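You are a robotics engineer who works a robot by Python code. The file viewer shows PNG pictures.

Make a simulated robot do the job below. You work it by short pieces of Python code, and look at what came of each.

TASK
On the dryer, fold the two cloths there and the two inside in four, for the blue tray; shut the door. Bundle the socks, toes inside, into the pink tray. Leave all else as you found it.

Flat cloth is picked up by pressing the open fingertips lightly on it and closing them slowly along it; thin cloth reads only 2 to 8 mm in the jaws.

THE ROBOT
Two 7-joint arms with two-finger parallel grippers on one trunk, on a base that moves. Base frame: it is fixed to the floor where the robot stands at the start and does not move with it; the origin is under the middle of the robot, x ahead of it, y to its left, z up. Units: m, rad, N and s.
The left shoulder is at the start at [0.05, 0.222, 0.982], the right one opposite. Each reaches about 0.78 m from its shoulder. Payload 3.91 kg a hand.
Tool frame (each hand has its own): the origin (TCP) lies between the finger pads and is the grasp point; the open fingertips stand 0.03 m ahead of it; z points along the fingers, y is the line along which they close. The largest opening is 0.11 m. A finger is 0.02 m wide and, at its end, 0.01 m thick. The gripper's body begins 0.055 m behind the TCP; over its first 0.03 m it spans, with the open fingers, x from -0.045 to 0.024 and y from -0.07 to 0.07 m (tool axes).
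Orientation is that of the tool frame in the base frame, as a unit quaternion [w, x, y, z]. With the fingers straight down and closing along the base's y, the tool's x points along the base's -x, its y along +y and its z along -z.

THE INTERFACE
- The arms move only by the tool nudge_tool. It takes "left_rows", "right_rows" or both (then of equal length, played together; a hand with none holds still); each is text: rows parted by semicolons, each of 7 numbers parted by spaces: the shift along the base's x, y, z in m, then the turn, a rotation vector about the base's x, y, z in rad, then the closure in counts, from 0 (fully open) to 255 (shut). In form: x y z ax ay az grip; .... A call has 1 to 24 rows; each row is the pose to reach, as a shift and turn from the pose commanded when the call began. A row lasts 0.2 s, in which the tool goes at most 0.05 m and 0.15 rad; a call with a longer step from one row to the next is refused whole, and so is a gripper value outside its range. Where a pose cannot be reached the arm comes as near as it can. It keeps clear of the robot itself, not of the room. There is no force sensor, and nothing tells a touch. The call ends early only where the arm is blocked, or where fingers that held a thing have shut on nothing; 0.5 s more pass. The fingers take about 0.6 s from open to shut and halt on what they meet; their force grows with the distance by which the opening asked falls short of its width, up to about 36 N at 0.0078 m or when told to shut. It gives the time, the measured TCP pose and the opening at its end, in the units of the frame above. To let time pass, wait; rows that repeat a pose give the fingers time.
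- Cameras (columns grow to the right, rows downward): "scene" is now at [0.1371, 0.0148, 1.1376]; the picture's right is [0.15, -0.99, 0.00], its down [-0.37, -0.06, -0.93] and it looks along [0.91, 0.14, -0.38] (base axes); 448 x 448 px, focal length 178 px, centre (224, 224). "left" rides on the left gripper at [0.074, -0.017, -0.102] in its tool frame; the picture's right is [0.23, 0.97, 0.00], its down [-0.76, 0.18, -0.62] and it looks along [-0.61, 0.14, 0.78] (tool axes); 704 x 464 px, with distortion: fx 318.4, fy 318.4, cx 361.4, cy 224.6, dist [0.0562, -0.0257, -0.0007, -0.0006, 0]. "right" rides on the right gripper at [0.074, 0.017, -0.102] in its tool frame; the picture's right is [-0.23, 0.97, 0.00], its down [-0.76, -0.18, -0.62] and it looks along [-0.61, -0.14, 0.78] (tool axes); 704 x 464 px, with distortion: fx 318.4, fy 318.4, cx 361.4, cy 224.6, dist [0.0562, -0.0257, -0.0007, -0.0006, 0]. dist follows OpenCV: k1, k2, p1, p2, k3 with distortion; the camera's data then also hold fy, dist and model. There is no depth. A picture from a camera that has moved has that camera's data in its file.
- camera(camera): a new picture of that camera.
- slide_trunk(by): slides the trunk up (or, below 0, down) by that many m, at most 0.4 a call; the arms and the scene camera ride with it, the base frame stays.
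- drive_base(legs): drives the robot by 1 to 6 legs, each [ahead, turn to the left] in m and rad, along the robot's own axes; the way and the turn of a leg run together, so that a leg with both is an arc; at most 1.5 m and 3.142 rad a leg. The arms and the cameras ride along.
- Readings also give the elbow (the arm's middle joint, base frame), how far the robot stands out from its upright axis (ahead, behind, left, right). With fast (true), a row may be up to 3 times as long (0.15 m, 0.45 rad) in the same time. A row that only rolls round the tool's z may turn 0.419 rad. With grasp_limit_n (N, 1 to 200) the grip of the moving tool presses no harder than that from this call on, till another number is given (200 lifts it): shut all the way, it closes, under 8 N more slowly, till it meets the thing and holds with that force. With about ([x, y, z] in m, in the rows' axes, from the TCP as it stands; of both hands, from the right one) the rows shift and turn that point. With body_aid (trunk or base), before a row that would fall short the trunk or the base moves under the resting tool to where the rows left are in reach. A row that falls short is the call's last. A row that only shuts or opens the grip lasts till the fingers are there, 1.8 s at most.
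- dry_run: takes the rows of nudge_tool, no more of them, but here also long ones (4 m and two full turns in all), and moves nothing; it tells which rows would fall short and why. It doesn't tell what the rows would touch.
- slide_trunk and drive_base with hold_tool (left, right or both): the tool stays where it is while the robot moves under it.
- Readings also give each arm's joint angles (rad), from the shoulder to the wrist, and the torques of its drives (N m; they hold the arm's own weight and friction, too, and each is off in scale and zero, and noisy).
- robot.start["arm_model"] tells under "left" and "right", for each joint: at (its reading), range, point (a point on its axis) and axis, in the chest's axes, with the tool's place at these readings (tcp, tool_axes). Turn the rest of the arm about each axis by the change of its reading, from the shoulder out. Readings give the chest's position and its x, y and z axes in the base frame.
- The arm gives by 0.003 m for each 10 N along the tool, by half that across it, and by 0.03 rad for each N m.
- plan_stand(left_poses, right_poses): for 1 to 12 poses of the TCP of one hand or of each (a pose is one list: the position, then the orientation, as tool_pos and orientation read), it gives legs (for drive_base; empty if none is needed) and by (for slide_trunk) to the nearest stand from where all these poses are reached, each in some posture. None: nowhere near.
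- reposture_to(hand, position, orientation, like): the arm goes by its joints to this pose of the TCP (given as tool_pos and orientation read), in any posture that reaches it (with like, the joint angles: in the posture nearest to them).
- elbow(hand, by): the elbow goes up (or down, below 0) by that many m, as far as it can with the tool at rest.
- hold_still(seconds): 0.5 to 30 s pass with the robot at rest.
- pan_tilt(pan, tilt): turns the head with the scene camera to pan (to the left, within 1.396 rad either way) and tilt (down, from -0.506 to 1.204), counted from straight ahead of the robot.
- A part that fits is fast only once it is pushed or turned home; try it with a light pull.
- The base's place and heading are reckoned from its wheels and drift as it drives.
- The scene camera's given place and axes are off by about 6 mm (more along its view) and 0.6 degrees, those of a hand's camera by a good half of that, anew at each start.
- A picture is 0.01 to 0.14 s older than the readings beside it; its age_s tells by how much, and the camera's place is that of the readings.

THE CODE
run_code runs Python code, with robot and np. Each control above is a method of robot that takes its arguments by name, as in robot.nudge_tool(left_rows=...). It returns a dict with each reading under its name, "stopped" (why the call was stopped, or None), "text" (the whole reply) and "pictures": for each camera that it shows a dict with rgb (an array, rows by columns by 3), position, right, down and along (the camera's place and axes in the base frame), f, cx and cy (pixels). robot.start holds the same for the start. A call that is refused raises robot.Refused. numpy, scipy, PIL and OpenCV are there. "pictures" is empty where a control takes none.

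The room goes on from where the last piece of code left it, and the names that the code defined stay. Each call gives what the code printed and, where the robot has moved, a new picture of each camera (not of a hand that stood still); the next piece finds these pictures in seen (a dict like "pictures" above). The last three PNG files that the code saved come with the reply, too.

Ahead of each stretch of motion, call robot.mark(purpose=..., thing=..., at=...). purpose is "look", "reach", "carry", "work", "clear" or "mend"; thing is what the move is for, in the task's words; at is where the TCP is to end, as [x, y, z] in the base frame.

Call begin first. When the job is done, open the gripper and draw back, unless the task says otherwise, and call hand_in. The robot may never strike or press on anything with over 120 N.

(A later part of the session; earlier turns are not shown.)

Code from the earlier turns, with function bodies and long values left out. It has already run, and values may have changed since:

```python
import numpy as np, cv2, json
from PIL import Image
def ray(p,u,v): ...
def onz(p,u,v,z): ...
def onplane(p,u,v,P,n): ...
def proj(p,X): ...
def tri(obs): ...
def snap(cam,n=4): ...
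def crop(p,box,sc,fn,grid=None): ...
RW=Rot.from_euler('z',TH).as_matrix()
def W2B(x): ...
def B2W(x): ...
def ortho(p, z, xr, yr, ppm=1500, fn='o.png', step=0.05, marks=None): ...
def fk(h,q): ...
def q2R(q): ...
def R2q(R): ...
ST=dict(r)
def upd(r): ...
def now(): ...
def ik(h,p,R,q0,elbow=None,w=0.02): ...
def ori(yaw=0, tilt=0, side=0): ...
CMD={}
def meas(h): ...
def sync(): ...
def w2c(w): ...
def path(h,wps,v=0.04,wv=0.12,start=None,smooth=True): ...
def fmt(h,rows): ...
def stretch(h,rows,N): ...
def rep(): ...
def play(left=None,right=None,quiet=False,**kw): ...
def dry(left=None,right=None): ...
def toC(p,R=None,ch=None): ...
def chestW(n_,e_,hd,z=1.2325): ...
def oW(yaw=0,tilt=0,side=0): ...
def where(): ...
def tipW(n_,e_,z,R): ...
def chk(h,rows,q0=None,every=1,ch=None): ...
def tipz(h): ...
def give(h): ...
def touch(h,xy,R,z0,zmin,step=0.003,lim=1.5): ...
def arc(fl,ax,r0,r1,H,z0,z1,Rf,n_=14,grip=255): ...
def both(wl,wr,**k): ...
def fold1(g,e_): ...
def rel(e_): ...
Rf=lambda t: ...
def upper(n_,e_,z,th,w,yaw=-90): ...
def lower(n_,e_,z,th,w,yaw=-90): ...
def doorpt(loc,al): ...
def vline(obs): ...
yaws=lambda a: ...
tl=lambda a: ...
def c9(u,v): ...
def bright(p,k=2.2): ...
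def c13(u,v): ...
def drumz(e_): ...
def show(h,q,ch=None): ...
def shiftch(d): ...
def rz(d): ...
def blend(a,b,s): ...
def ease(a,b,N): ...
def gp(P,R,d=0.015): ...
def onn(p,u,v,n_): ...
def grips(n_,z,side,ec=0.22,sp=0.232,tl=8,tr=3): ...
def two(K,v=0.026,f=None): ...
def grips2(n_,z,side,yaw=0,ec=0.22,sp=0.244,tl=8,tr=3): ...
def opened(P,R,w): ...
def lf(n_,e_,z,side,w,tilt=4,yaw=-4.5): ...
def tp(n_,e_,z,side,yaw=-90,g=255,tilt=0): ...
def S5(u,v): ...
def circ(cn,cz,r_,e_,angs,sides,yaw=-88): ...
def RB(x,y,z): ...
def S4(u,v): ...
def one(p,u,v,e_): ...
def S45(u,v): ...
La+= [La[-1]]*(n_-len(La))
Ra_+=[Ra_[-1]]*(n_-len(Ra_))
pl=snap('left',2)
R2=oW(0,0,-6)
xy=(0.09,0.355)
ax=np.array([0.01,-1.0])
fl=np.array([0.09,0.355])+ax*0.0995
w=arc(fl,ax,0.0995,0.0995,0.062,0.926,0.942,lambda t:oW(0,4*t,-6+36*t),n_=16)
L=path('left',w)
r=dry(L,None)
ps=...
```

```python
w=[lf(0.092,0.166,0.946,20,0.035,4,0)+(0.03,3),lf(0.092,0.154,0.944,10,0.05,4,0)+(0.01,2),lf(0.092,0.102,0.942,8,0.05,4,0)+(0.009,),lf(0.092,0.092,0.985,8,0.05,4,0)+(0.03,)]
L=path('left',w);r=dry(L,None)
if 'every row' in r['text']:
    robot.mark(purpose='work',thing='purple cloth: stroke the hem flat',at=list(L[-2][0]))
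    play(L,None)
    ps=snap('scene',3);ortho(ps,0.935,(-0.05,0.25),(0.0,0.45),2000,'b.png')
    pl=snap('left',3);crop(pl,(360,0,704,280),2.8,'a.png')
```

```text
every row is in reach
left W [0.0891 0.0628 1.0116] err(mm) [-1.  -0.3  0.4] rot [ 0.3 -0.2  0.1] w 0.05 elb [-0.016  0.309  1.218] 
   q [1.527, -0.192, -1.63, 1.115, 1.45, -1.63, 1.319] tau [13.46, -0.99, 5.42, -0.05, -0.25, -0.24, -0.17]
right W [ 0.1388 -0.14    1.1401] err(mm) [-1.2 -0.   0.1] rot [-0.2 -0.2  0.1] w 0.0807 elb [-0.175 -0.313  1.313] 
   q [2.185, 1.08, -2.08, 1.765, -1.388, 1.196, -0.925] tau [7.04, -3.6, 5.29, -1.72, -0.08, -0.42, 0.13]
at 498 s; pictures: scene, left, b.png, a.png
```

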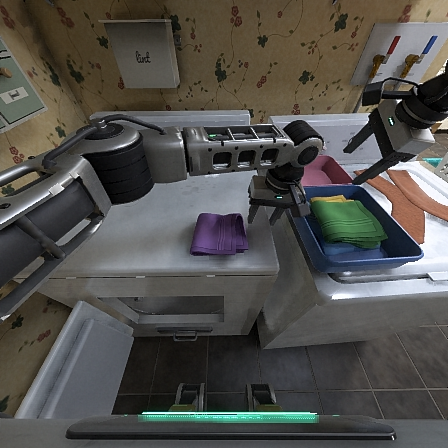

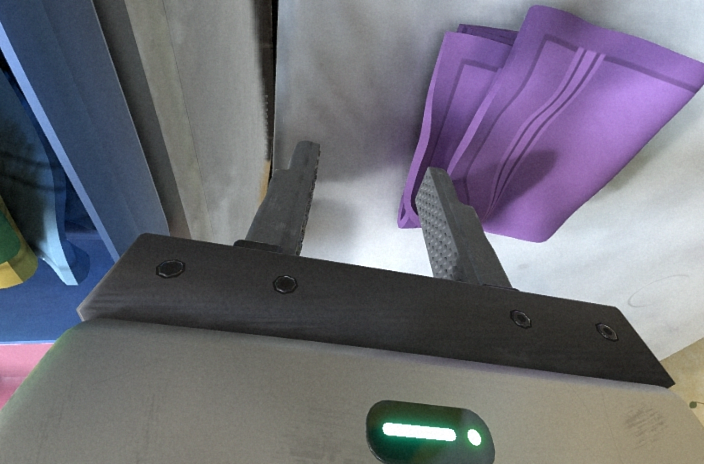

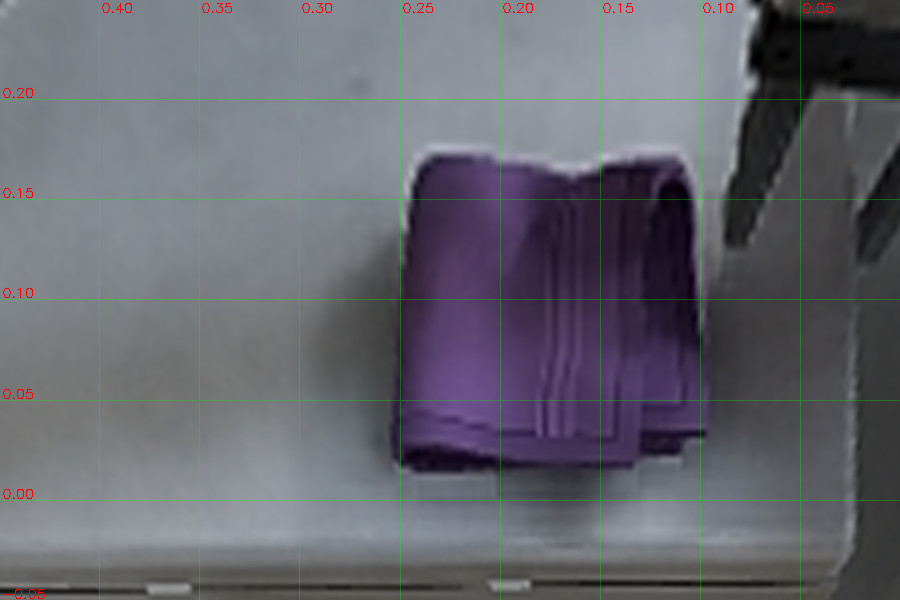

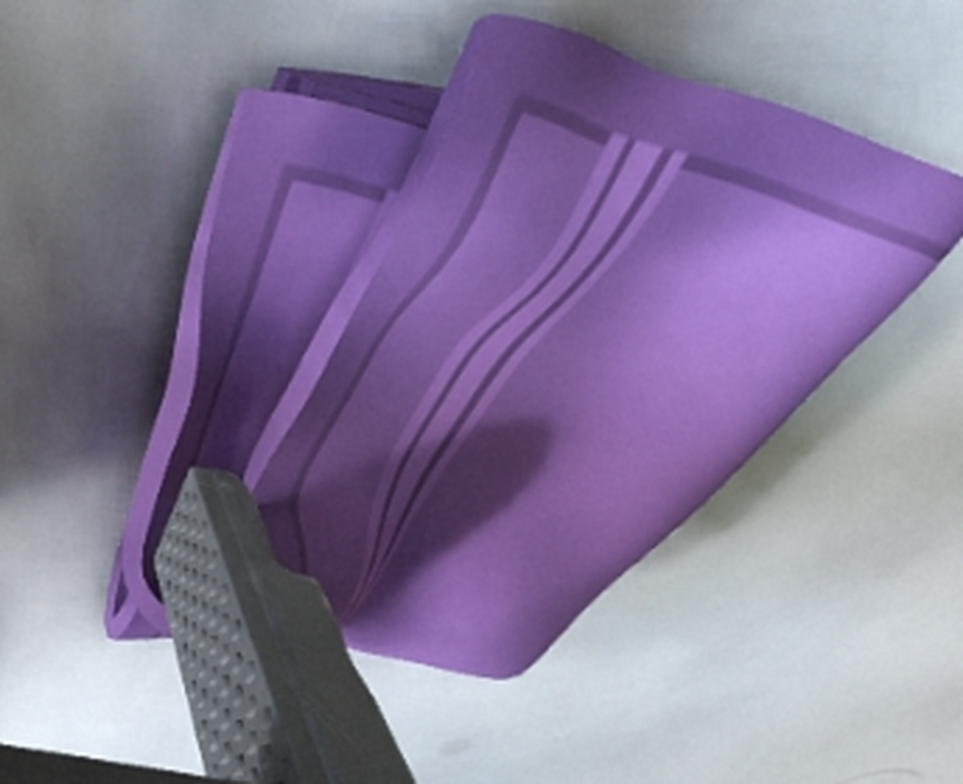

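```python
def rf(n_,e_,z,side,w,tilt=2,yaw=0):
    R=oW(yaw,tilt,side);return (W2B([n_,e_,z])+R[:,1]*w/2-0.03*R[:,2],R,w2c(w))
robot.mark(purpose='work',thing='purple cloth: square its layers',at=list(rf(0.058,0.118,0.931,4,0.06)[0]))
L=path('left',[rf(0.07,0.10,0.975,5,0.058)+(0.03,),rf(0.058,0.119,0.955,4,0.06)+(0.02,),rf(0.058,0.119,0.9305,4,0.06)+(0.008,)])
play(L,None,quiet=True);print(give('left'))
L=path('left',[rf(0.058,0.119,0.9305,6,0.036)+(0.002,6)])
play(L,None,quiet=True);print(give('left'),ST['left_width'])
pl=snap('left',2);Image.fromarray(pl['rgb']).save('c.png')
L=path('left',[rf(0.058,0.119,0.96,6,0.036)+(0.015,),(W2B([0.11,0.17,1.05]),oW(0,10,0),w2c(0.05),0.04)])
play(L,None)
ps=snap('scene',3);ortho(ps,0.935,(-0.05,0.25),(0.0,0.45),2000,'b.png')
pl=snap('left',3);ortho(pl,0.937,(-0.02,0.2),(0.05,0.3),3600,'a.png',step=0.025)
```

```text
1.299889764637352
1.8021520426414472 0.0359
left W [0.1092 0.17   1.0509] err(mm) [-0.8  0.   0.9] rot [ 0.2  0.3 -0.3] w 0.0505 elb [-0.012  0.445  1.238] 
   q [1.585, 0.271, -1.573, 1.593, 1.419, -1.531, 1.326] tau [13.82, -0.51, 6.45, -0.35, -0.24, -0.15, -0.05]
right W [ 0.1388 -0.1402  1.1398] err(mm) [-1.2 -0.2 -0.2] rot [-0.2 -0.2  0.1] w 0.0807 elb [-0.175 -0.313  1.315] 
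   q [2.182, 1.082, -2.082, 1.766, -1.391, 1.19, -0.923] tau [7.11, -3.53, 5.21, -1.76, -0.09, -0.36, 0.14]
at 504 s; pictures: scene, left, c.png, b.png, a.png
```

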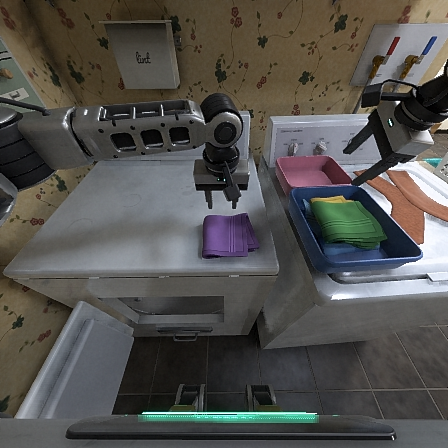

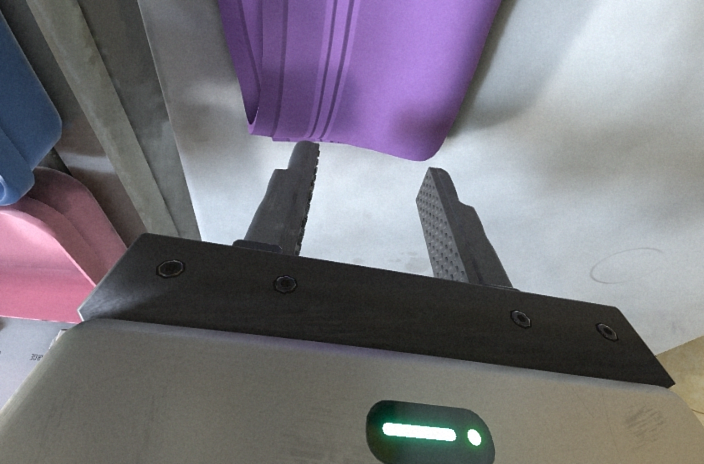

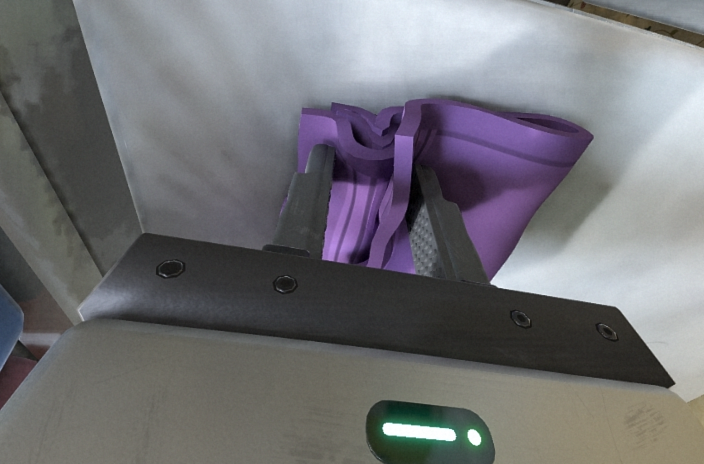

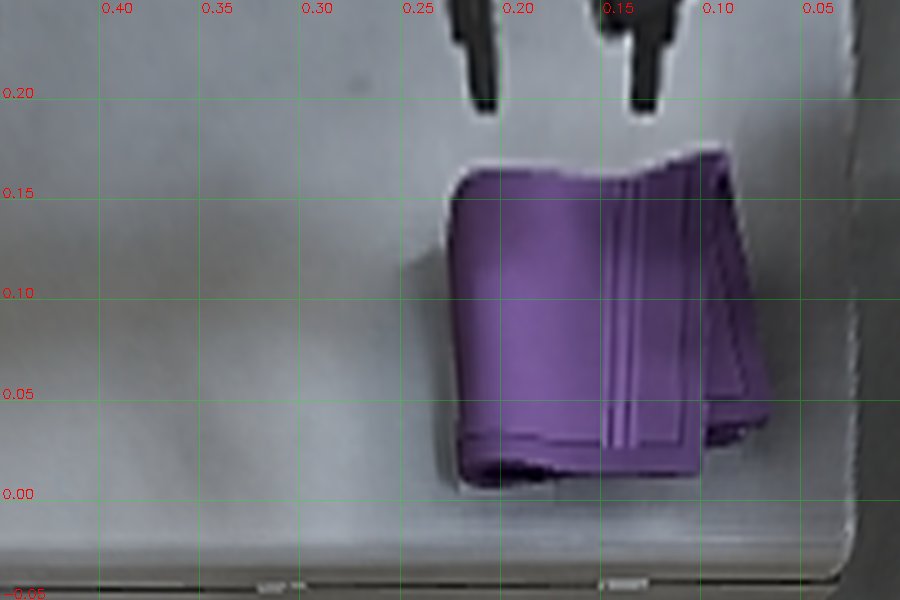

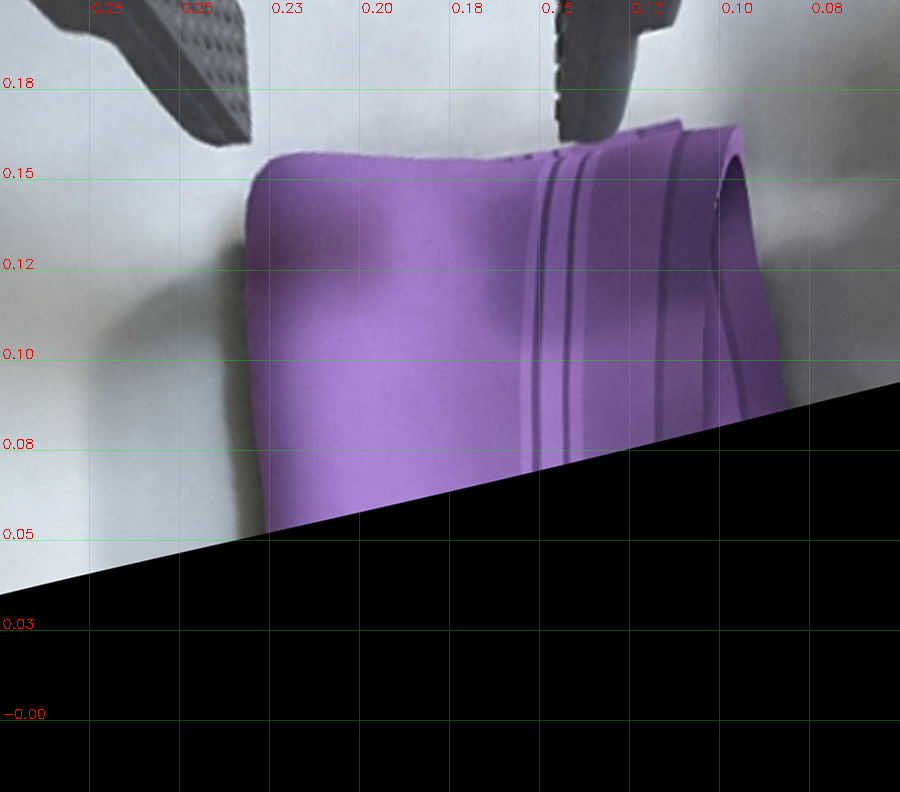

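```python
L2=path('left',[(W2B([0.15,0.30,1.05]),oW(0,28,0),w2c(0.05)),(W2B([0.18,0.39,1.03]),oW(5,45,0),w2c(0.05))],v=0.04)
Rh=oW(8,0,38)
Rr=path('right',[(W2B([0.11,-0.05,1.11]),oW(-40,-10,30),w2c(0.05),0.04),(tipW(0.075,0.065,0.995,Rh),Rh,w2c(0.03),0.03)],wv=0.14)
chk('left',L2,every=4);chk('right',Rr+path('right',[(tipW(0.08,0.12,0.94,Rh),Rh,None)],start=Rr[-1]),every=3);r=dry(L2,Rr)
if 'every row' in r['text']:
    robot.mark(purpose='mend',thing='purple cloth: top layer short',at=list(tipW(0.08,0.12,0.94,Rh)))
    play(L2,Rr)
    prP=snap('right',3);psP=snap('scene',3);crop(prP,(250,0,704,280),2.2,'a.png');crop(psP,(190,195,290,275),9,'b.png')
```

```text
0 [0.12  0.203 1.05 ] [ 1.59  0.38 -1.59  1.69  1.34 -1.49  1.33] err 0.0000 0.000 elb [-0.02  0.48  1.24]
4 [0.16  0.33  1.043] [ 1.56  0.78 -1.67  1.94  0.96 -1.28  1.3 ] err 0.0000 0.000 elb [-0.08  0.58  1.23]
6 [0.18 0.39 1.03] [ 1.49  0.94 -1.71  1.97  0.66 -1.15  1.38] err 0.0000 0.000 elb [-0.11  0.61  1.22]
0 [ 0.136 -0.127  1.136] [ 2.16  1.09 -2.07  1.79 -1.36  1.16 -1.03] err 0.0000 0.000 elb [-0.17 -0.31  1.31]
3 [ 0.123 -0.089  1.123] [ 2.08  1.11 -2.01  1.83 -1.26  1.06 -1.39] err 0.0000 0.000 elb [-0.17 -0.32  1.3 ]
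6 [ 0.11 -0.05  1.11] [ 1.97  1.08 -1.95  1.83 -1.12  1.02 -1.78] err 0.0000 0.000 elb [-0.16 -0.31  1.29]
9 [ 0.096 -0.009  1.071] [ 1.82  1.02 -1.91  1.83 -1.05  0.94 -2.16] err 0.0000 0.000 elb [-0.14 -0.3   1.27]
12 [0.082 0.033 1.032] [ 1.66  0.91 -1.86  1.78 -1.    0.93 -2.54] err 0.0000 0.000 elb [-0.11 -0.28  1.25]
15 [0.083 0.102 0.964] [ 1.51  0.68 -1.88  1.66 -1.05  0.79 -2.62] err 0.0000 0.000 elb [-0.06 -0.23  1.21]
every row is in reach
left W [0.1787 0.39   1.0302] err(mm) [-1.3  0.   0.2] rot [ 0.2 -0.1 -0.2] w 0.0505 elb [-0.113  0.615  1.216] 
   q [1.508, 0.944, -1.723, 1.977, 0.675, -1.148, 1.377] tau [10.91, -0.29, 6.12, 0.91, -0.72, -0.01, -0.13]
right W [0.0768 0.0464 1.0188] err(mm) [-0.8 -0.3  0.2] rot [-0.1 -0.2  0.2] w 0.0297 elb [-0.099 -0.273  1.237] 
   q [1.63, 0.864, -1.854, 1.758, -0.981, 0.935, -2.665] tau [7.74, 0.56, 5.06, 0.83, 0.31, -0.44, 0.19]
at 507 s; pictures: scene, right, left, a.png, b.png
```

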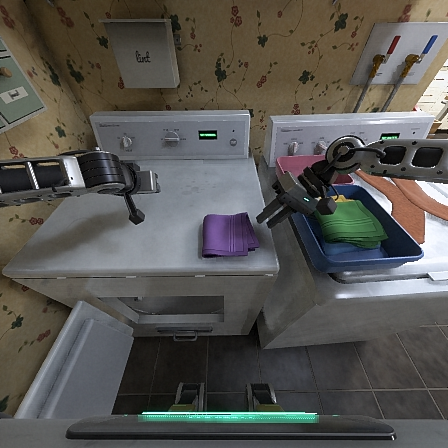

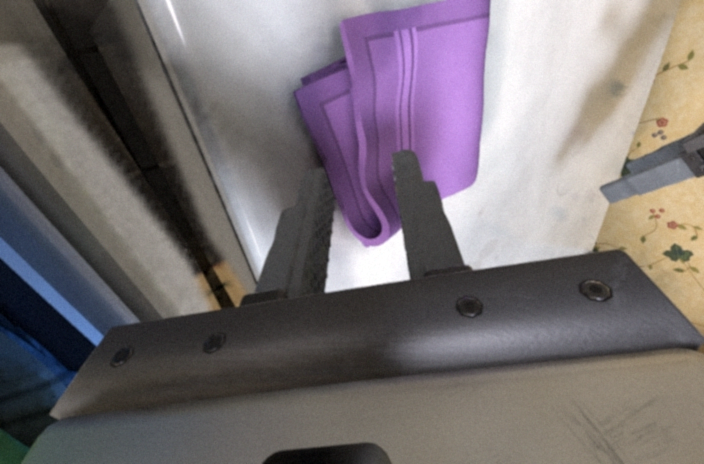

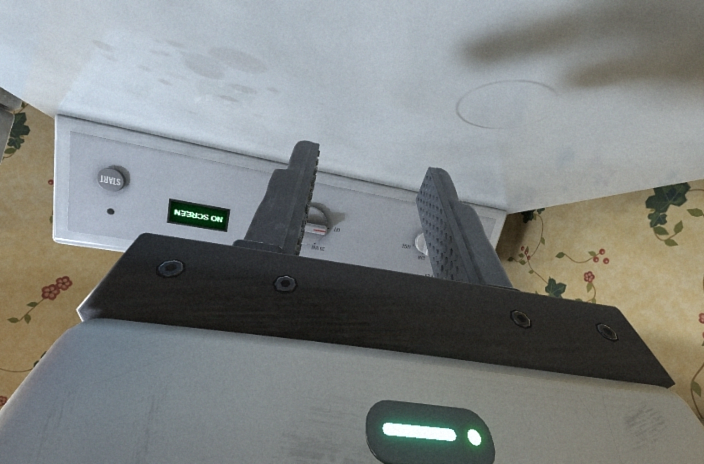

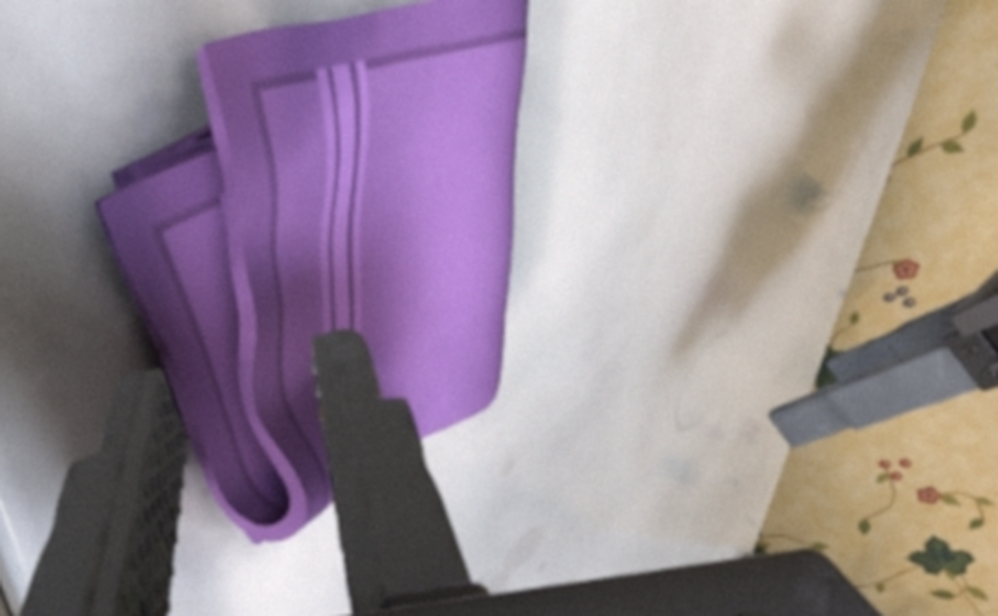

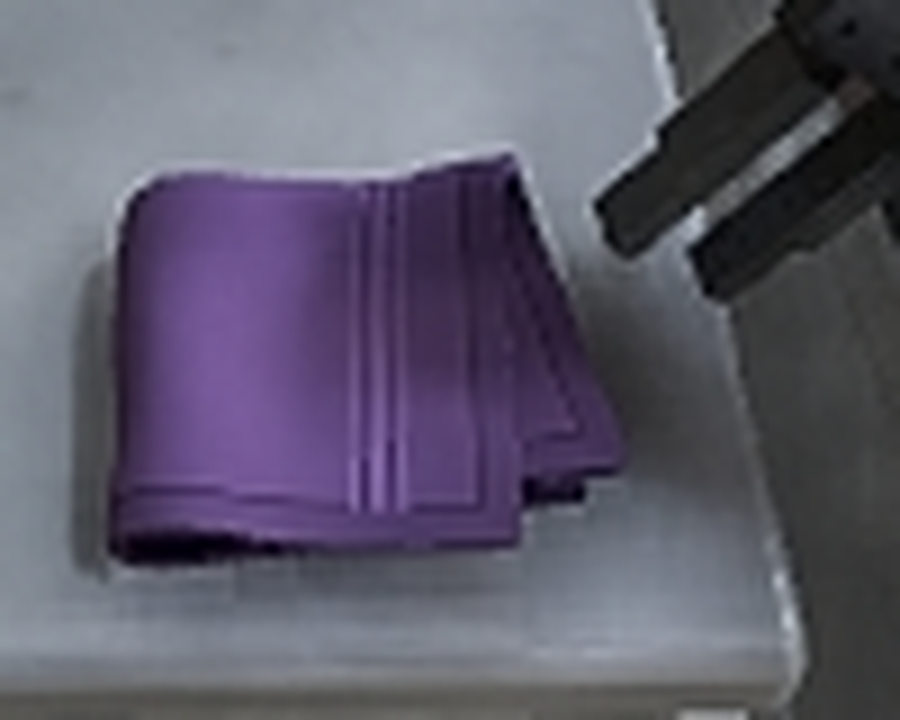

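```python
def RP(u,v): return (prP,250+u/2.2,v/2.2)
def SP(u,v): return (psP,190+u/9,195+v/9)
for nm,o in [('top c',[RP(204,46),SP(520,545)]),('top hemc',[RP(258,86),SP(482,503)]),('third c',[RP(99,204),SP(627,470)]),('third hemc',[RP(161,232),SP(578,432)]),('bottom c',[RP(113,174),SP(585,500)]),('stripe',[RP(341,65),SP(380,512)])]:
    X,e_=tri(o);print(nm,B2W(X).round(4),np.round(e_,4))
# top layer's right edge: intersect right-cam rays with the plane of the scene rays along that edge
o1,d1=ray(*SP(518,540));o2,d2=ray(*SP(508,250));nrm=np.cross(d1,d2)
for uv in [(204,46),(217,130),(228,220),(245,290),(247,380),(290,480)]:
    o,d=ray(*RP(*uv));t=((o1-o)@nrm)/(d@nrm);print(uv,B2W(o+t*d).round(4))
```

```text
top c [0.0131 0.1012 0.9388] [0.0019 0.0019]
top hemc [0.0231 0.1118 0.9454] [0.0016 0.0016]
third c [0.0416 0.0659 0.9358] [0.0024 0.0024]
third hemc [0.0513 0.0797 0.9408] [0.0015 0.0015]
bottom c [0.038  0.0774 0.9241] [0.002 0.002]
stripe [0.0218 0.1417 0.9436] [0.0021 0.0021]
(204, 46) [0.0145 0.1009 0.9414]
(217, 130) [0.0322 0.1001 0.9438]
(228, 220) [0.0532 0.099  0.9455]
(245, 290) [0.071  0.0985 0.9505]
(247, 380) [0.098  0.0967 0.9489]
(290, 480) [0.1266 0.0968 0.9653]
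at 507 s; pictures: none, as the robot has not moved
```

```python
def rf2(n_,e_,z,dz,w,yaw=18):
    side=np.degrees(np.arcsin(dz/w));return rf(n_,e_,z,side,w,0,yaw)
w=[rf2(0.062,0.082,0.96,0.0065,0.045)+(0.025,),rf2(0.062,0.084,0.9315,0.0065,0.045)+(0.008,)]
Rr=path('right',w,wv=0.14);chk('right',Rr,every=3);r=dry(None,Rr)
if 'every row' in r['text']:
    play(right=Rr,quiet=True);print(give('right'))
    p1=snap('right',2)
    Rr=path('right',[rf2(0.062,0.084,0.932,0.006,0.033)+(0.003,4),rf2(0.062,0.084,0.9327,0.0053,0.022)+(0.003,4)],wv=0.14)
    play(right=Rr,quiet=True);print(give('right'),ST['right_width'])
    p2=snap('right',2)
    Image.fromarray(np.vstack([np.array(crop(p,(230,20,680,260),2.2,'t.png')) for p in (p1,p2)])).save('a.png')
```

```text
0 [0.072 0.06  1.012] [ 1.69  0.78 -1.91  1.78 -1.09  0.95 -2.55] err 0.0000 0.000 elb [-0.08 -0.26  1.25]
3 [0.056 0.099 0.993] [ 1.81  0.45 -2.04  1.79 -1.32  1.06 -2.25] err 0.0000 0.000 elb [-0.04 -0.17  1.29]
6 [0.056 0.101 0.972] [ 1.77  0.44 -2.06  1.78 -1.36  1.03 -2.24] err 0.0000 0.000 elb [-0.03 -0.17  1.28]
7 [0.056 0.101 0.964] [ 1.76  0.43 -2.07  1.77 -1.37  1.01 -2.24] err 0.0000 0.000 elb [-0.03 -0.17  1.27]
every row is in reach
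0.5646126482705682
0.2335694336408345 0.0219
at 511 s; pictures: scene, right, t.png, a.png
```

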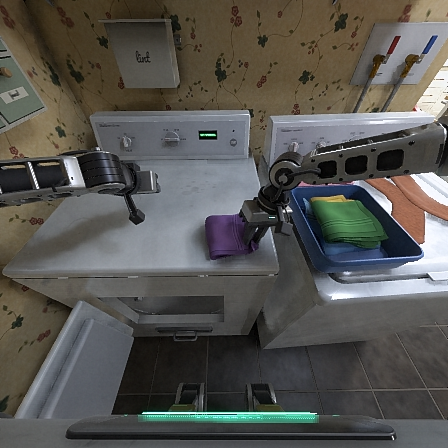

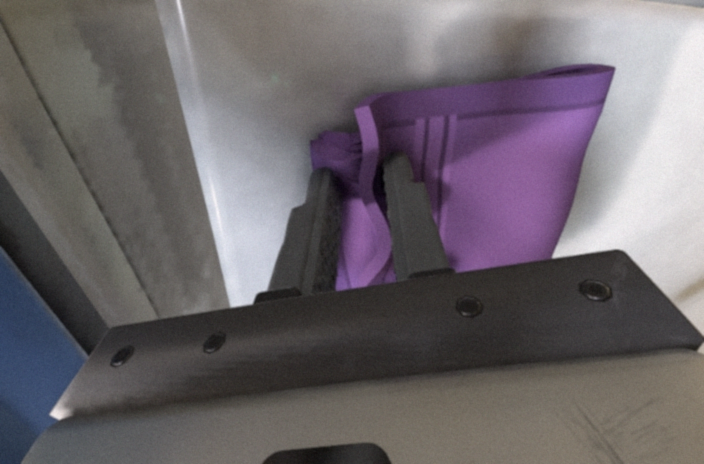

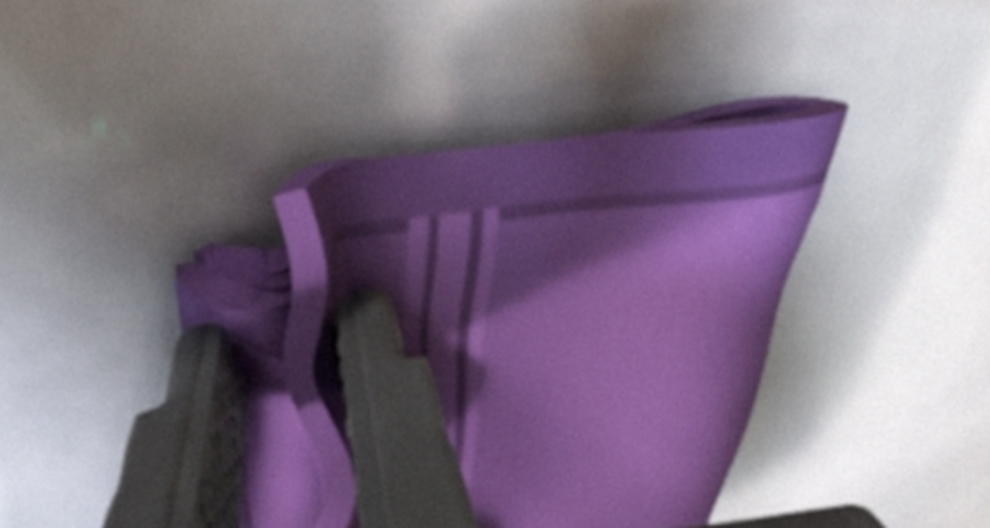

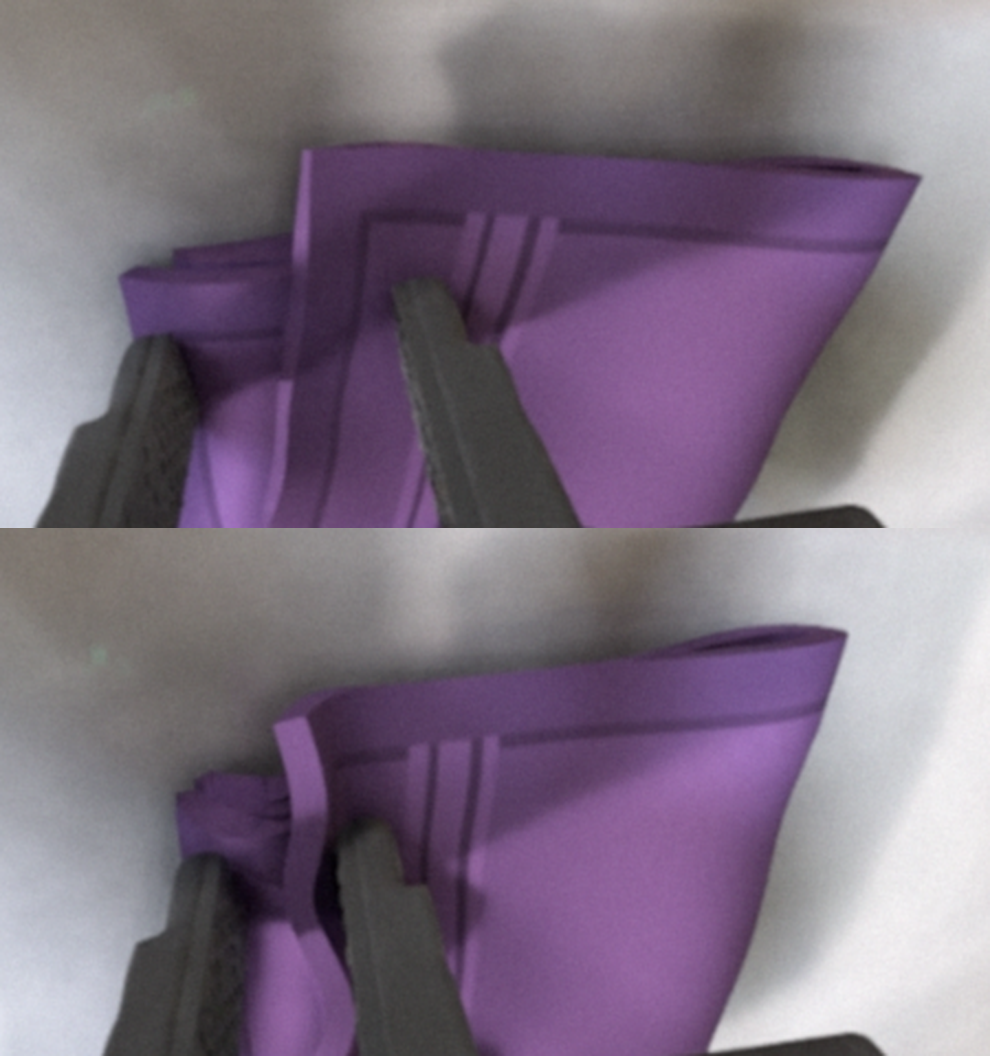

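```python
P,R=CMD['right'];lt=B2W(P+0.03*R[:,2]+R[:,1]*0.011);print(lt)
def lf2(z,side,w,dn=0,de=0,yaw=18): return lf(lt[0]+dn,lt[1]+de,z,side,w,0,yaw)
Rr=path('right',[lf2(0.9365,0,0.026)+(0.01,2),lf2(0.9355,-16,0.03)+(0.01,3)],wv=0.14);r=dry(None,Rr)
if 'every row' in r['text']:
    play(right=Rr,quiet=True);print(give('right'),ST['right_width'])
    p2=snap('right',2);crop(p2,(230,20,680,260),2.2,'a.png')
```

```text
[0.0554 0.1043 0.938 ]
every row is in reach
1.8275887845955463 0.03
at 512 s; pictures: scene, right, a.png
```

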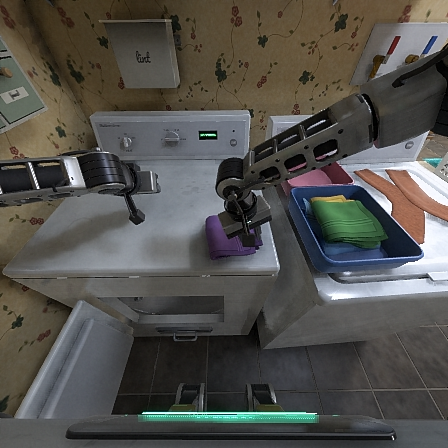

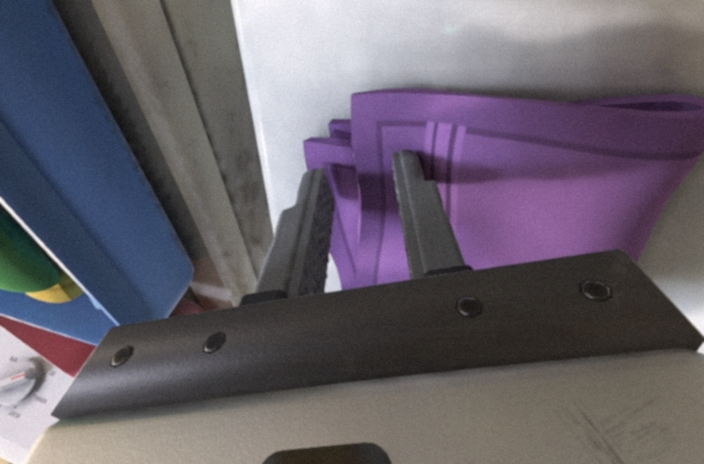

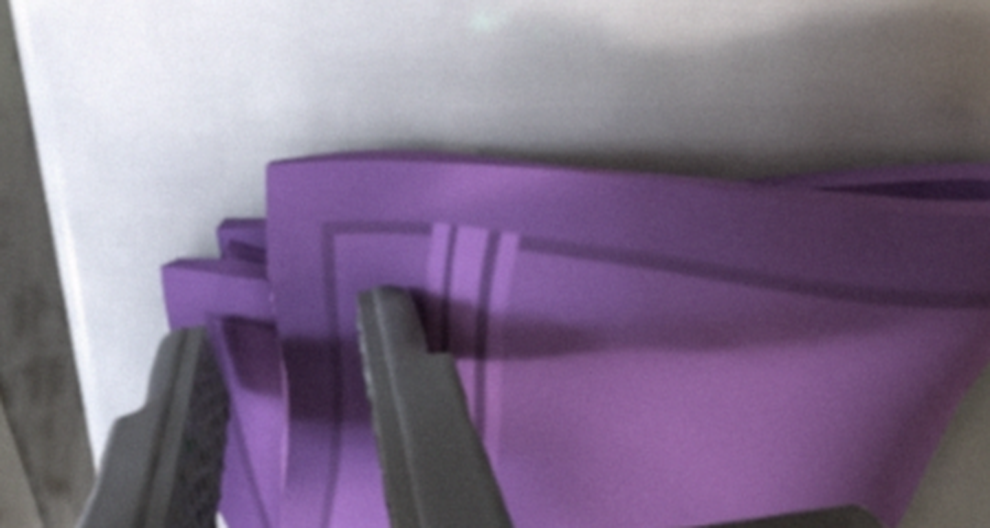

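```python
psP=snap('scene',5);crop(psP,(225,225,275,265),20,'b.png')
for nm,uv in [('top',(268,162)),('third',(163,266)),('bottom',(220,223))]:
    print(nm,[B2W(onz(p2,230+uv[0]/2.2,20+uv[1]/2.2,z)).round(4) for z in (0.926,0.936,0.946)],[((proj(psP,onz(p2,230+uv[0]/2.2,20+uv[1]/2.2,z))[0]-[225,225])*20).round() for z in (0.926,0.936,0.946)])
```

```text
top [array([0.0279, 0.0792, 0.926 ]), array([0.0238, 0.082 , 0.936 ]), array([0.0197, 0.0848, 0.946 ])] [array([591., 556.]), array([583., 542.]), array([575., 528.])]
third [array([0.0563, 0.055 , 0.926 ]), array([0.0501, 0.0596, 0.936 ]), array([0.044 , 0.0642, 0.946 ])] [array([738., 384.]), array([722., 379.]), array([707., 375.])]
bottom [array([0.0428, 0.069 , 0.926 ]), array([0.0376, 0.0726, 0.936 ]), array([0.0324, 0.0762, 0.946 ])] [array([651., 464.]), array([640., 455.]), array([629., 446.])]
at 512 s; pictures: b.png
```

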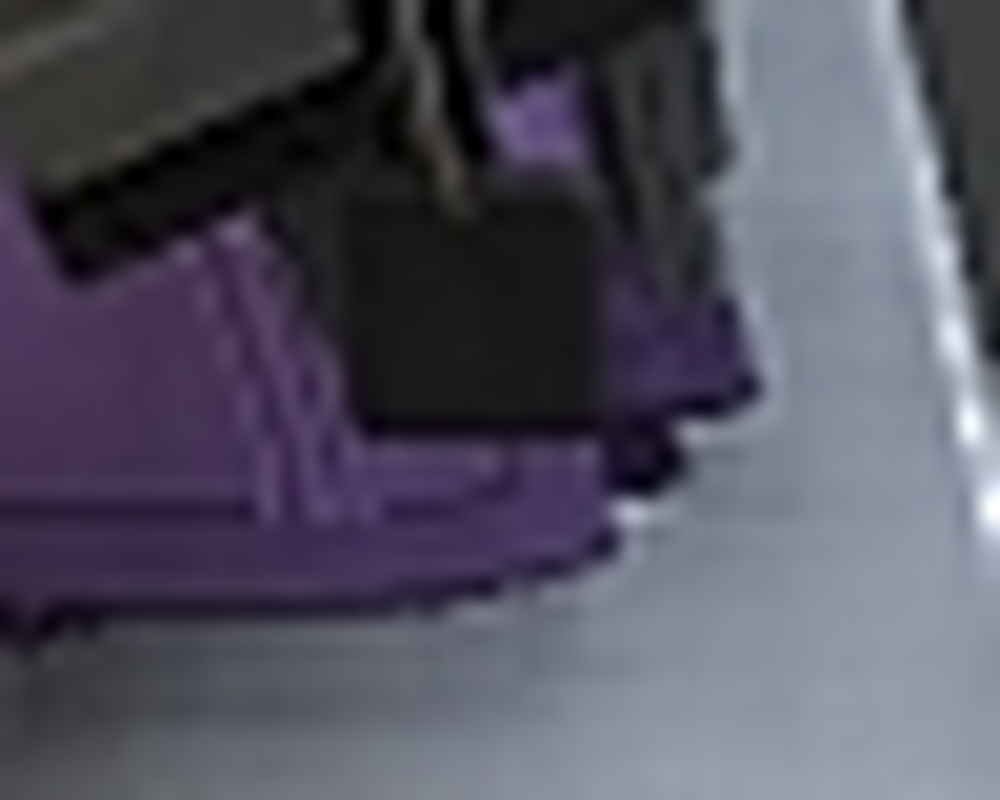

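```python
def lf3(dz,w,z=0.9355): return lf2(z,-np.degrees(np.arcsin(dz/w)),w)
Rr=path('right',[lf3(0.003,0.027)+(0.01,2),lf3(0.0025,0.018)+(0.01,3),lf3(0.0015,0.008)+(0.01,3)],wv=0.14)
P,R,_=lf3(0.0006,0.004);Rr+=[(P,R,255)]*3
play(right=Rr,quiet=True);print(give('right'),ST['right_width'])
p2=snap('right',2);crop(p2,(230,20,680,260),2.2,'a.png')
```

```text
1.3394201000723749 0.0027
at 515 s; pictures: scene, right, a.png
```

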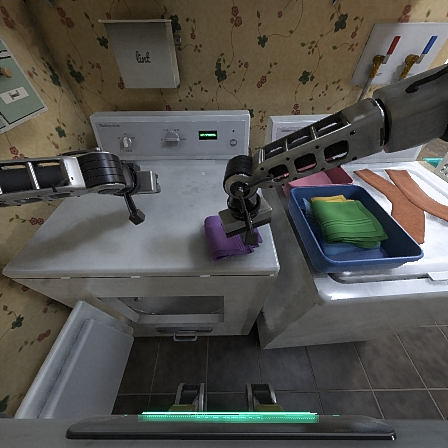

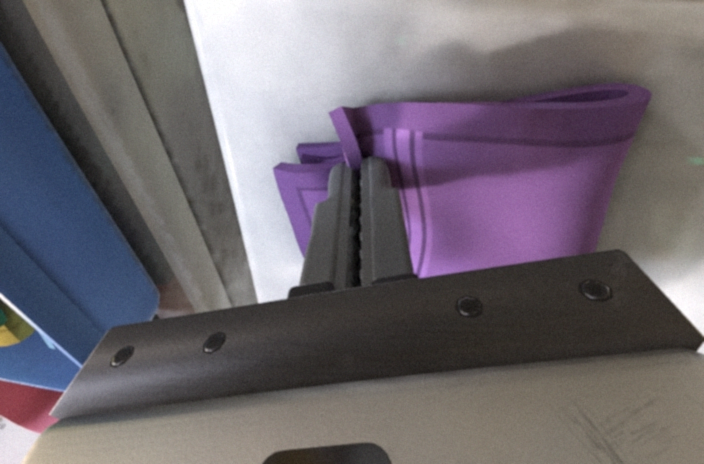

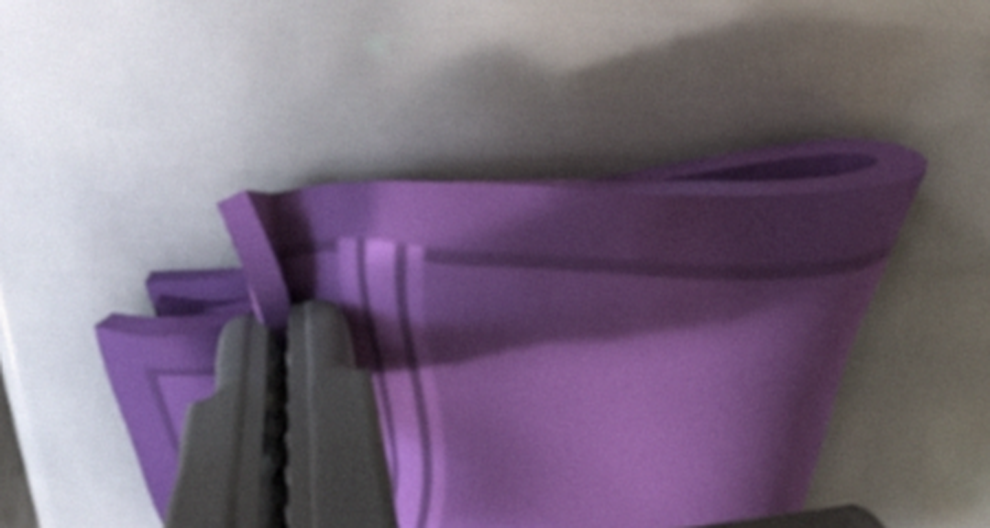

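```python
P,R=CMD['right'];u_=RW@np.array([np.cos(np.radians(17)),np.sin(np.radians(17)),0]);v_=RW@np.array([np.sin(np.radians(17)),-np.cos(np.radians(17)),0]);up=np.array([0,0,1.])
Rr=path('right',[(P+0.028*up-0.003*v_,R,255,0.01),(P+0.028*up+0.02*u_+0.002*v_,R,255,0.007),(P+0.008*up+0.022*u_+0.012*v_,oW(18,0,5),255,0.007)])
play(right=Rr,quiet=True);print(give('right'),ST['right_width'])
p2=snap('right',2);crop(p2,(230,20,680,260),2.2,'a.png')
```

```text
-0.16057989992757093 0.0027
at 518 s; pictures: scene, right, a.png
```

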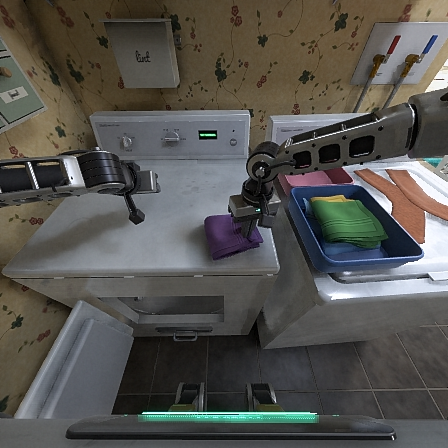

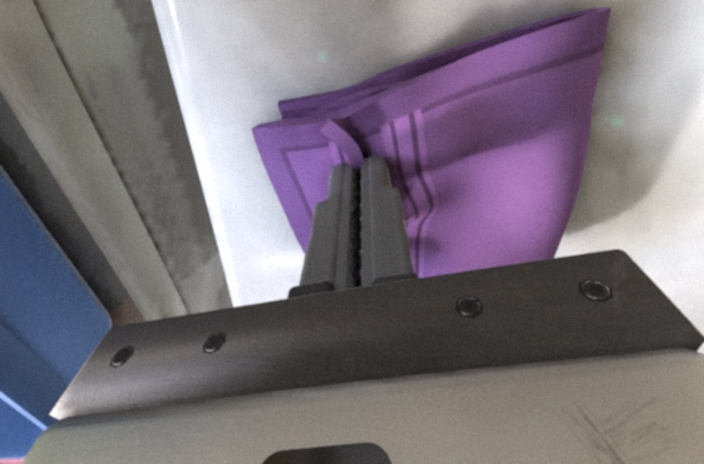

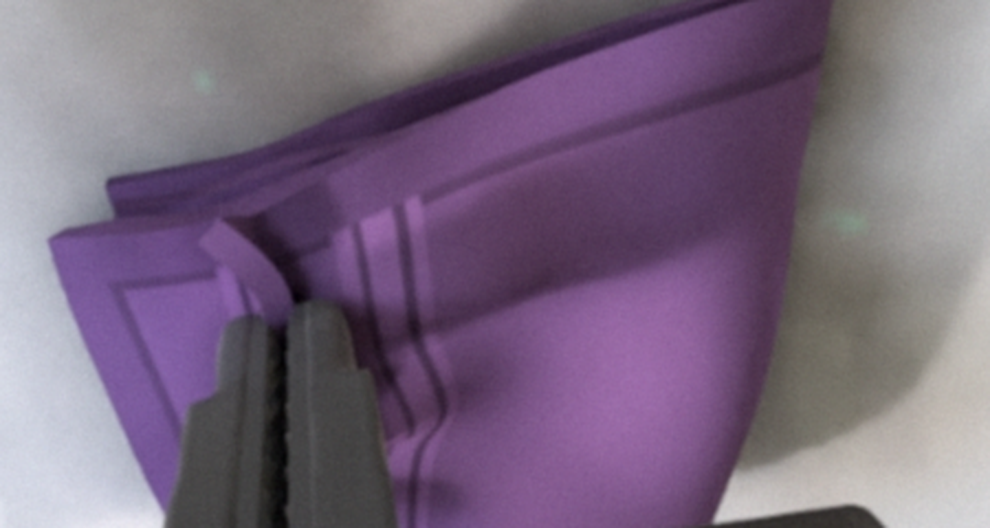

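```python
P,R=CMD['right']
P1=P+0.012*v_+0.002*up
Rr=path('right',[(P1,R,255,0.006),(P1+0.012*v_,R,w2c(0.028),0.02,3),(P1+0.034*v_,R,w2c(0.028),0.008),(P1+0.036*v_+0.04*up,R,w2c(0.028),0.02)])
play(right=Rr,quiet=True)
p2=snap('right',2);ortho(p2,0.937,(-0.03,0.2),(0.02,0.27),3600,'a.png',step=0.025)
psP=snap('scene',4);ortho(psP,0.935,(-0.03,0.2),(0.02,0.27),3600,'b.png',step=0.025)
```

```text
at 521 s; pictures: scene, right, a.png, b.png
```

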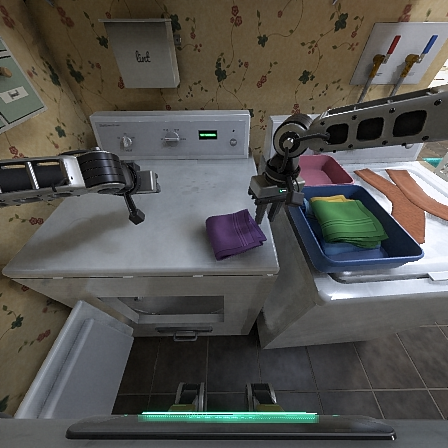

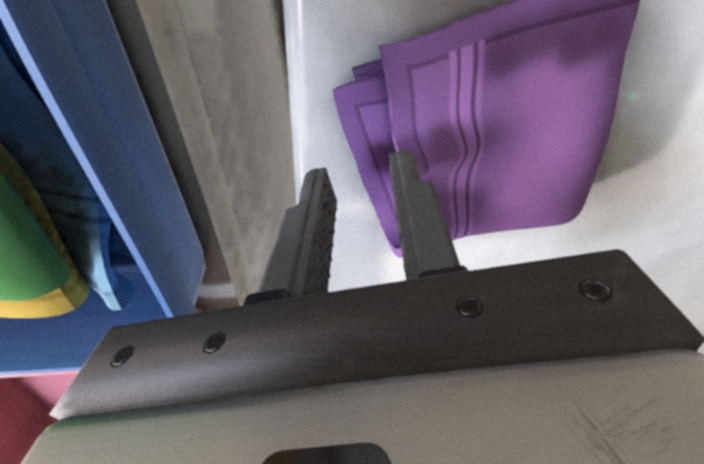

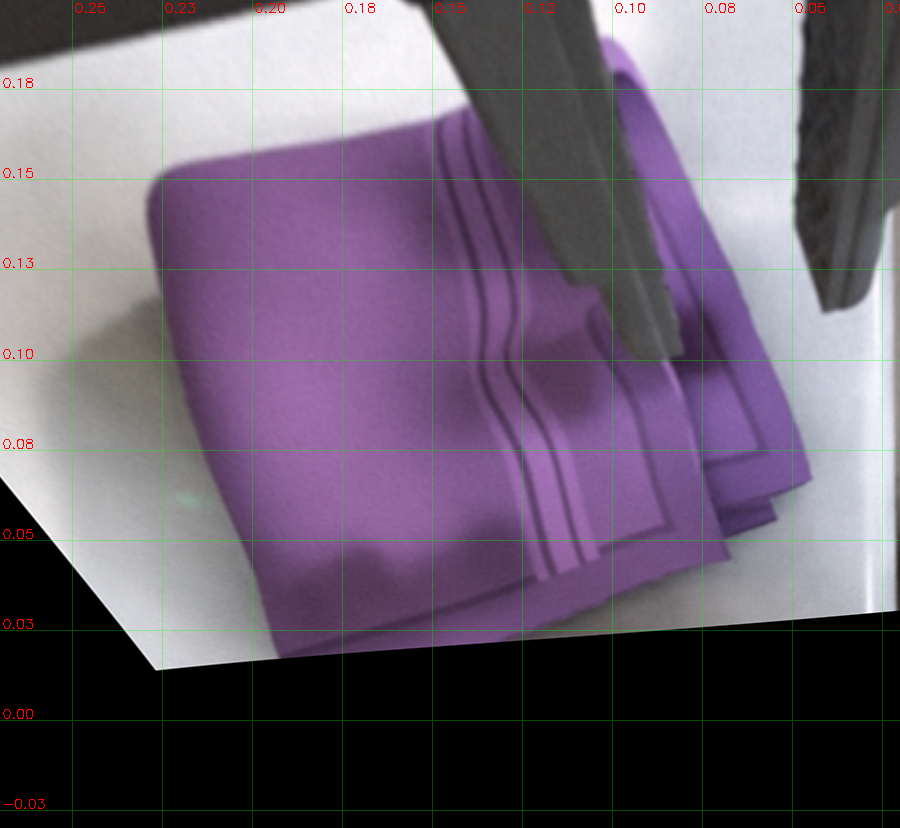

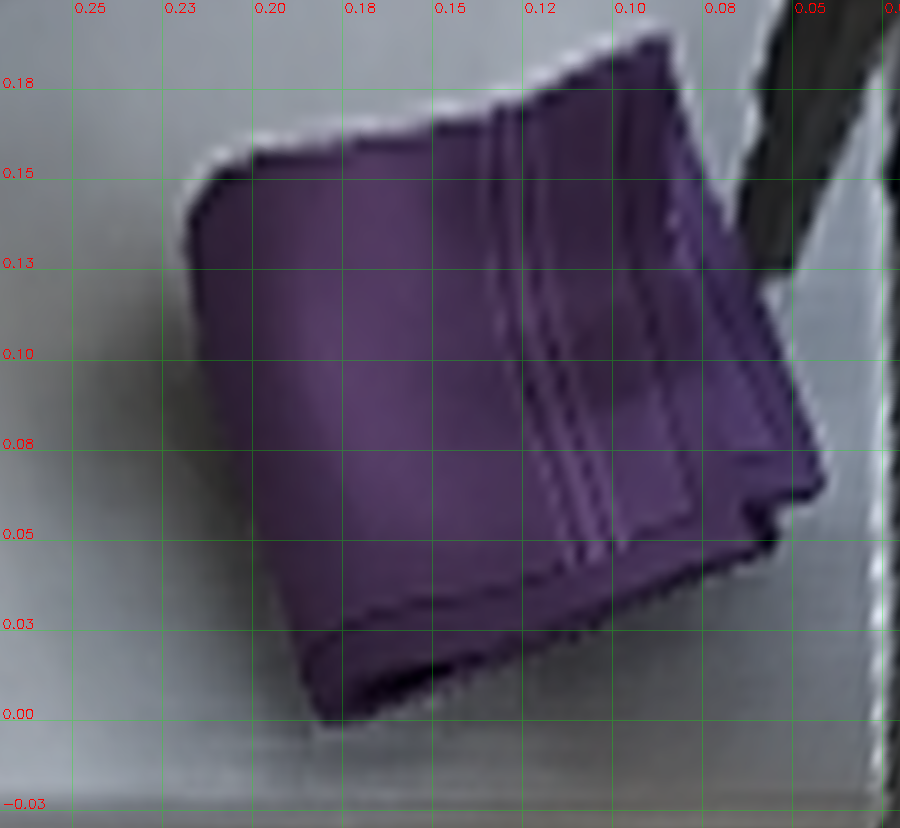

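```python
rows=path('right',[upper(0.075,0.10,1.02,20,0.08,-25)+(0.03,),upper(0.064,0.135,0.975,29,0.11,-70)+(0.025,),upper(0.064,0.135,0.95,29,0.11,-70)+(0.02,),upper(0.064,0.135,0.933,29,0.11,-70)+(0.009,)],wv=0.14)
for P,R,g in rows: 
    w_=0.11*(1-g/255);print(B2W(P+0.03*R[:,2]-R[:,1]*w_/2).round(3),end=' ')
rows2=path('right',[upper(0.002,0.145,0.932,40,0.095,-91)+(0.009,)],start=rows[-1])
chk('right',rows+rows2,every=4);r=dry(None,rows+rows2)
```

```text
[0.09  0.042 0.987] [0.082 0.039 0.988] [0.074 0.036 0.99 ] [0.064 0.034 0.991] [0.054 0.033 0.992] [0.043 0.032 0.993] [0.031 0.042 0.981] [0.02  0.052 0.969] [0.008 0.064 0.958] [-0.004  0.076  0.946] [-0.015  0.089  0.934] [-0.026  0.102  0.922] [-0.026  0.102  0.909] [-0.026  0.102  0.897] [-0.026  0.102  0.888] [-0.026  0.102  0.88 ] 0 [0.087 0.056 1.019] [ 1.87  0.56 -2.04  1.75 -1.29  1.12 -2.27] err 0.0000 0.000 elb [-0.05 -0.2   1.3 ]
4 [0.061 0.056 1.031] [ 1.93  0.71 -2.07  1.99 -1.4   0.93 -1.67] err 0.0000 0.000 elb [-0.08 -0.24  1.31]
8 [0.03  0.085 1.005] [ 1.85  0.67 -2.08  2.22 -1.98  0.9  -0.62] err 0.0000 0.000 elb [-0.07 -0.23  1.29]
12 [0.005 0.114 0.962] [ 1.62  0.48 -2.03  2.27 -2.37  1.21  0.09] err 0.0000 0.000 elb [-0.04 -0.18  1.23]
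16 [-0.002  0.118  0.932] [ 1.52  0.44 -2.07  2.24 -2.51  1.26  0.2 ] err 0.0000 0.000 elb [-0.03 -0.17  1.21]
20 [-0.032  0.134  0.927] [ 1.4   0.28 -2.06  2.26 -2.62  1.57  0.48] err 0.0000 0.000 elb [-0.02 -0.12  1.17]
23 [-0.054  0.146  0.924] [ 1.3   0.15 -2.05  2.24 -2.66  1.79  0.66] err 0.0000 0.000 elb [-0.02 -0.09  1.14]
every row is in reach
at 521 s; pictures: scene
```

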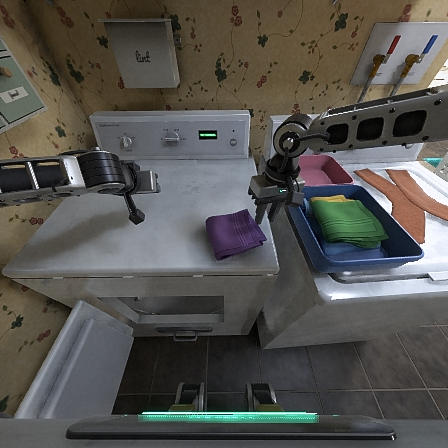

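```python
robot.mark(purpose='reach',thing='folded purple cloth',at=list(rows[-1][0]))
play(right=rows,quiet=True);print(give('right'))
robot.mark(purpose='work',thing='folded purple cloth: slide it over the edge to grasp it',at=list(rows2[-1][0]))
play(right=rows2)
pr=snap('right',2);ortho(pr,0.935,(-0.08,0.2),(0.0,0.3),3000,'b.png',step=0.025)
```

```text
1.125937899366658
left W [0.1786 0.3898 1.0304] err(mm) [-1.4 -0.2  0.4] rot [ 0.2 -0.1 -0.2] w 0.0505 elb [-0.112  0.614  1.216] 
   q [1.508, 0.942, -1.723, 1.977, 0.674, -1.148, 1.379] tau [10.61, -1.11, 6.37, 0.3, -0.76, 0.04, -0.07]
right W [-0.0548  0.1463  0.9256] err(mm) [-1.1  0.4  1.2] rot [-0.1 -0.5 -0. ] w 0.095 elb [-0.015 -0.07   1.168] 
   q [1.393, 0.089, -2.124, 2.239, -2.604, 1.745, 0.763] tau [5.53, -0.5, 3.31, 3.55, 0.21, -0.39, 0.1]
at 526 s; pictures: scene, right, b.png
```

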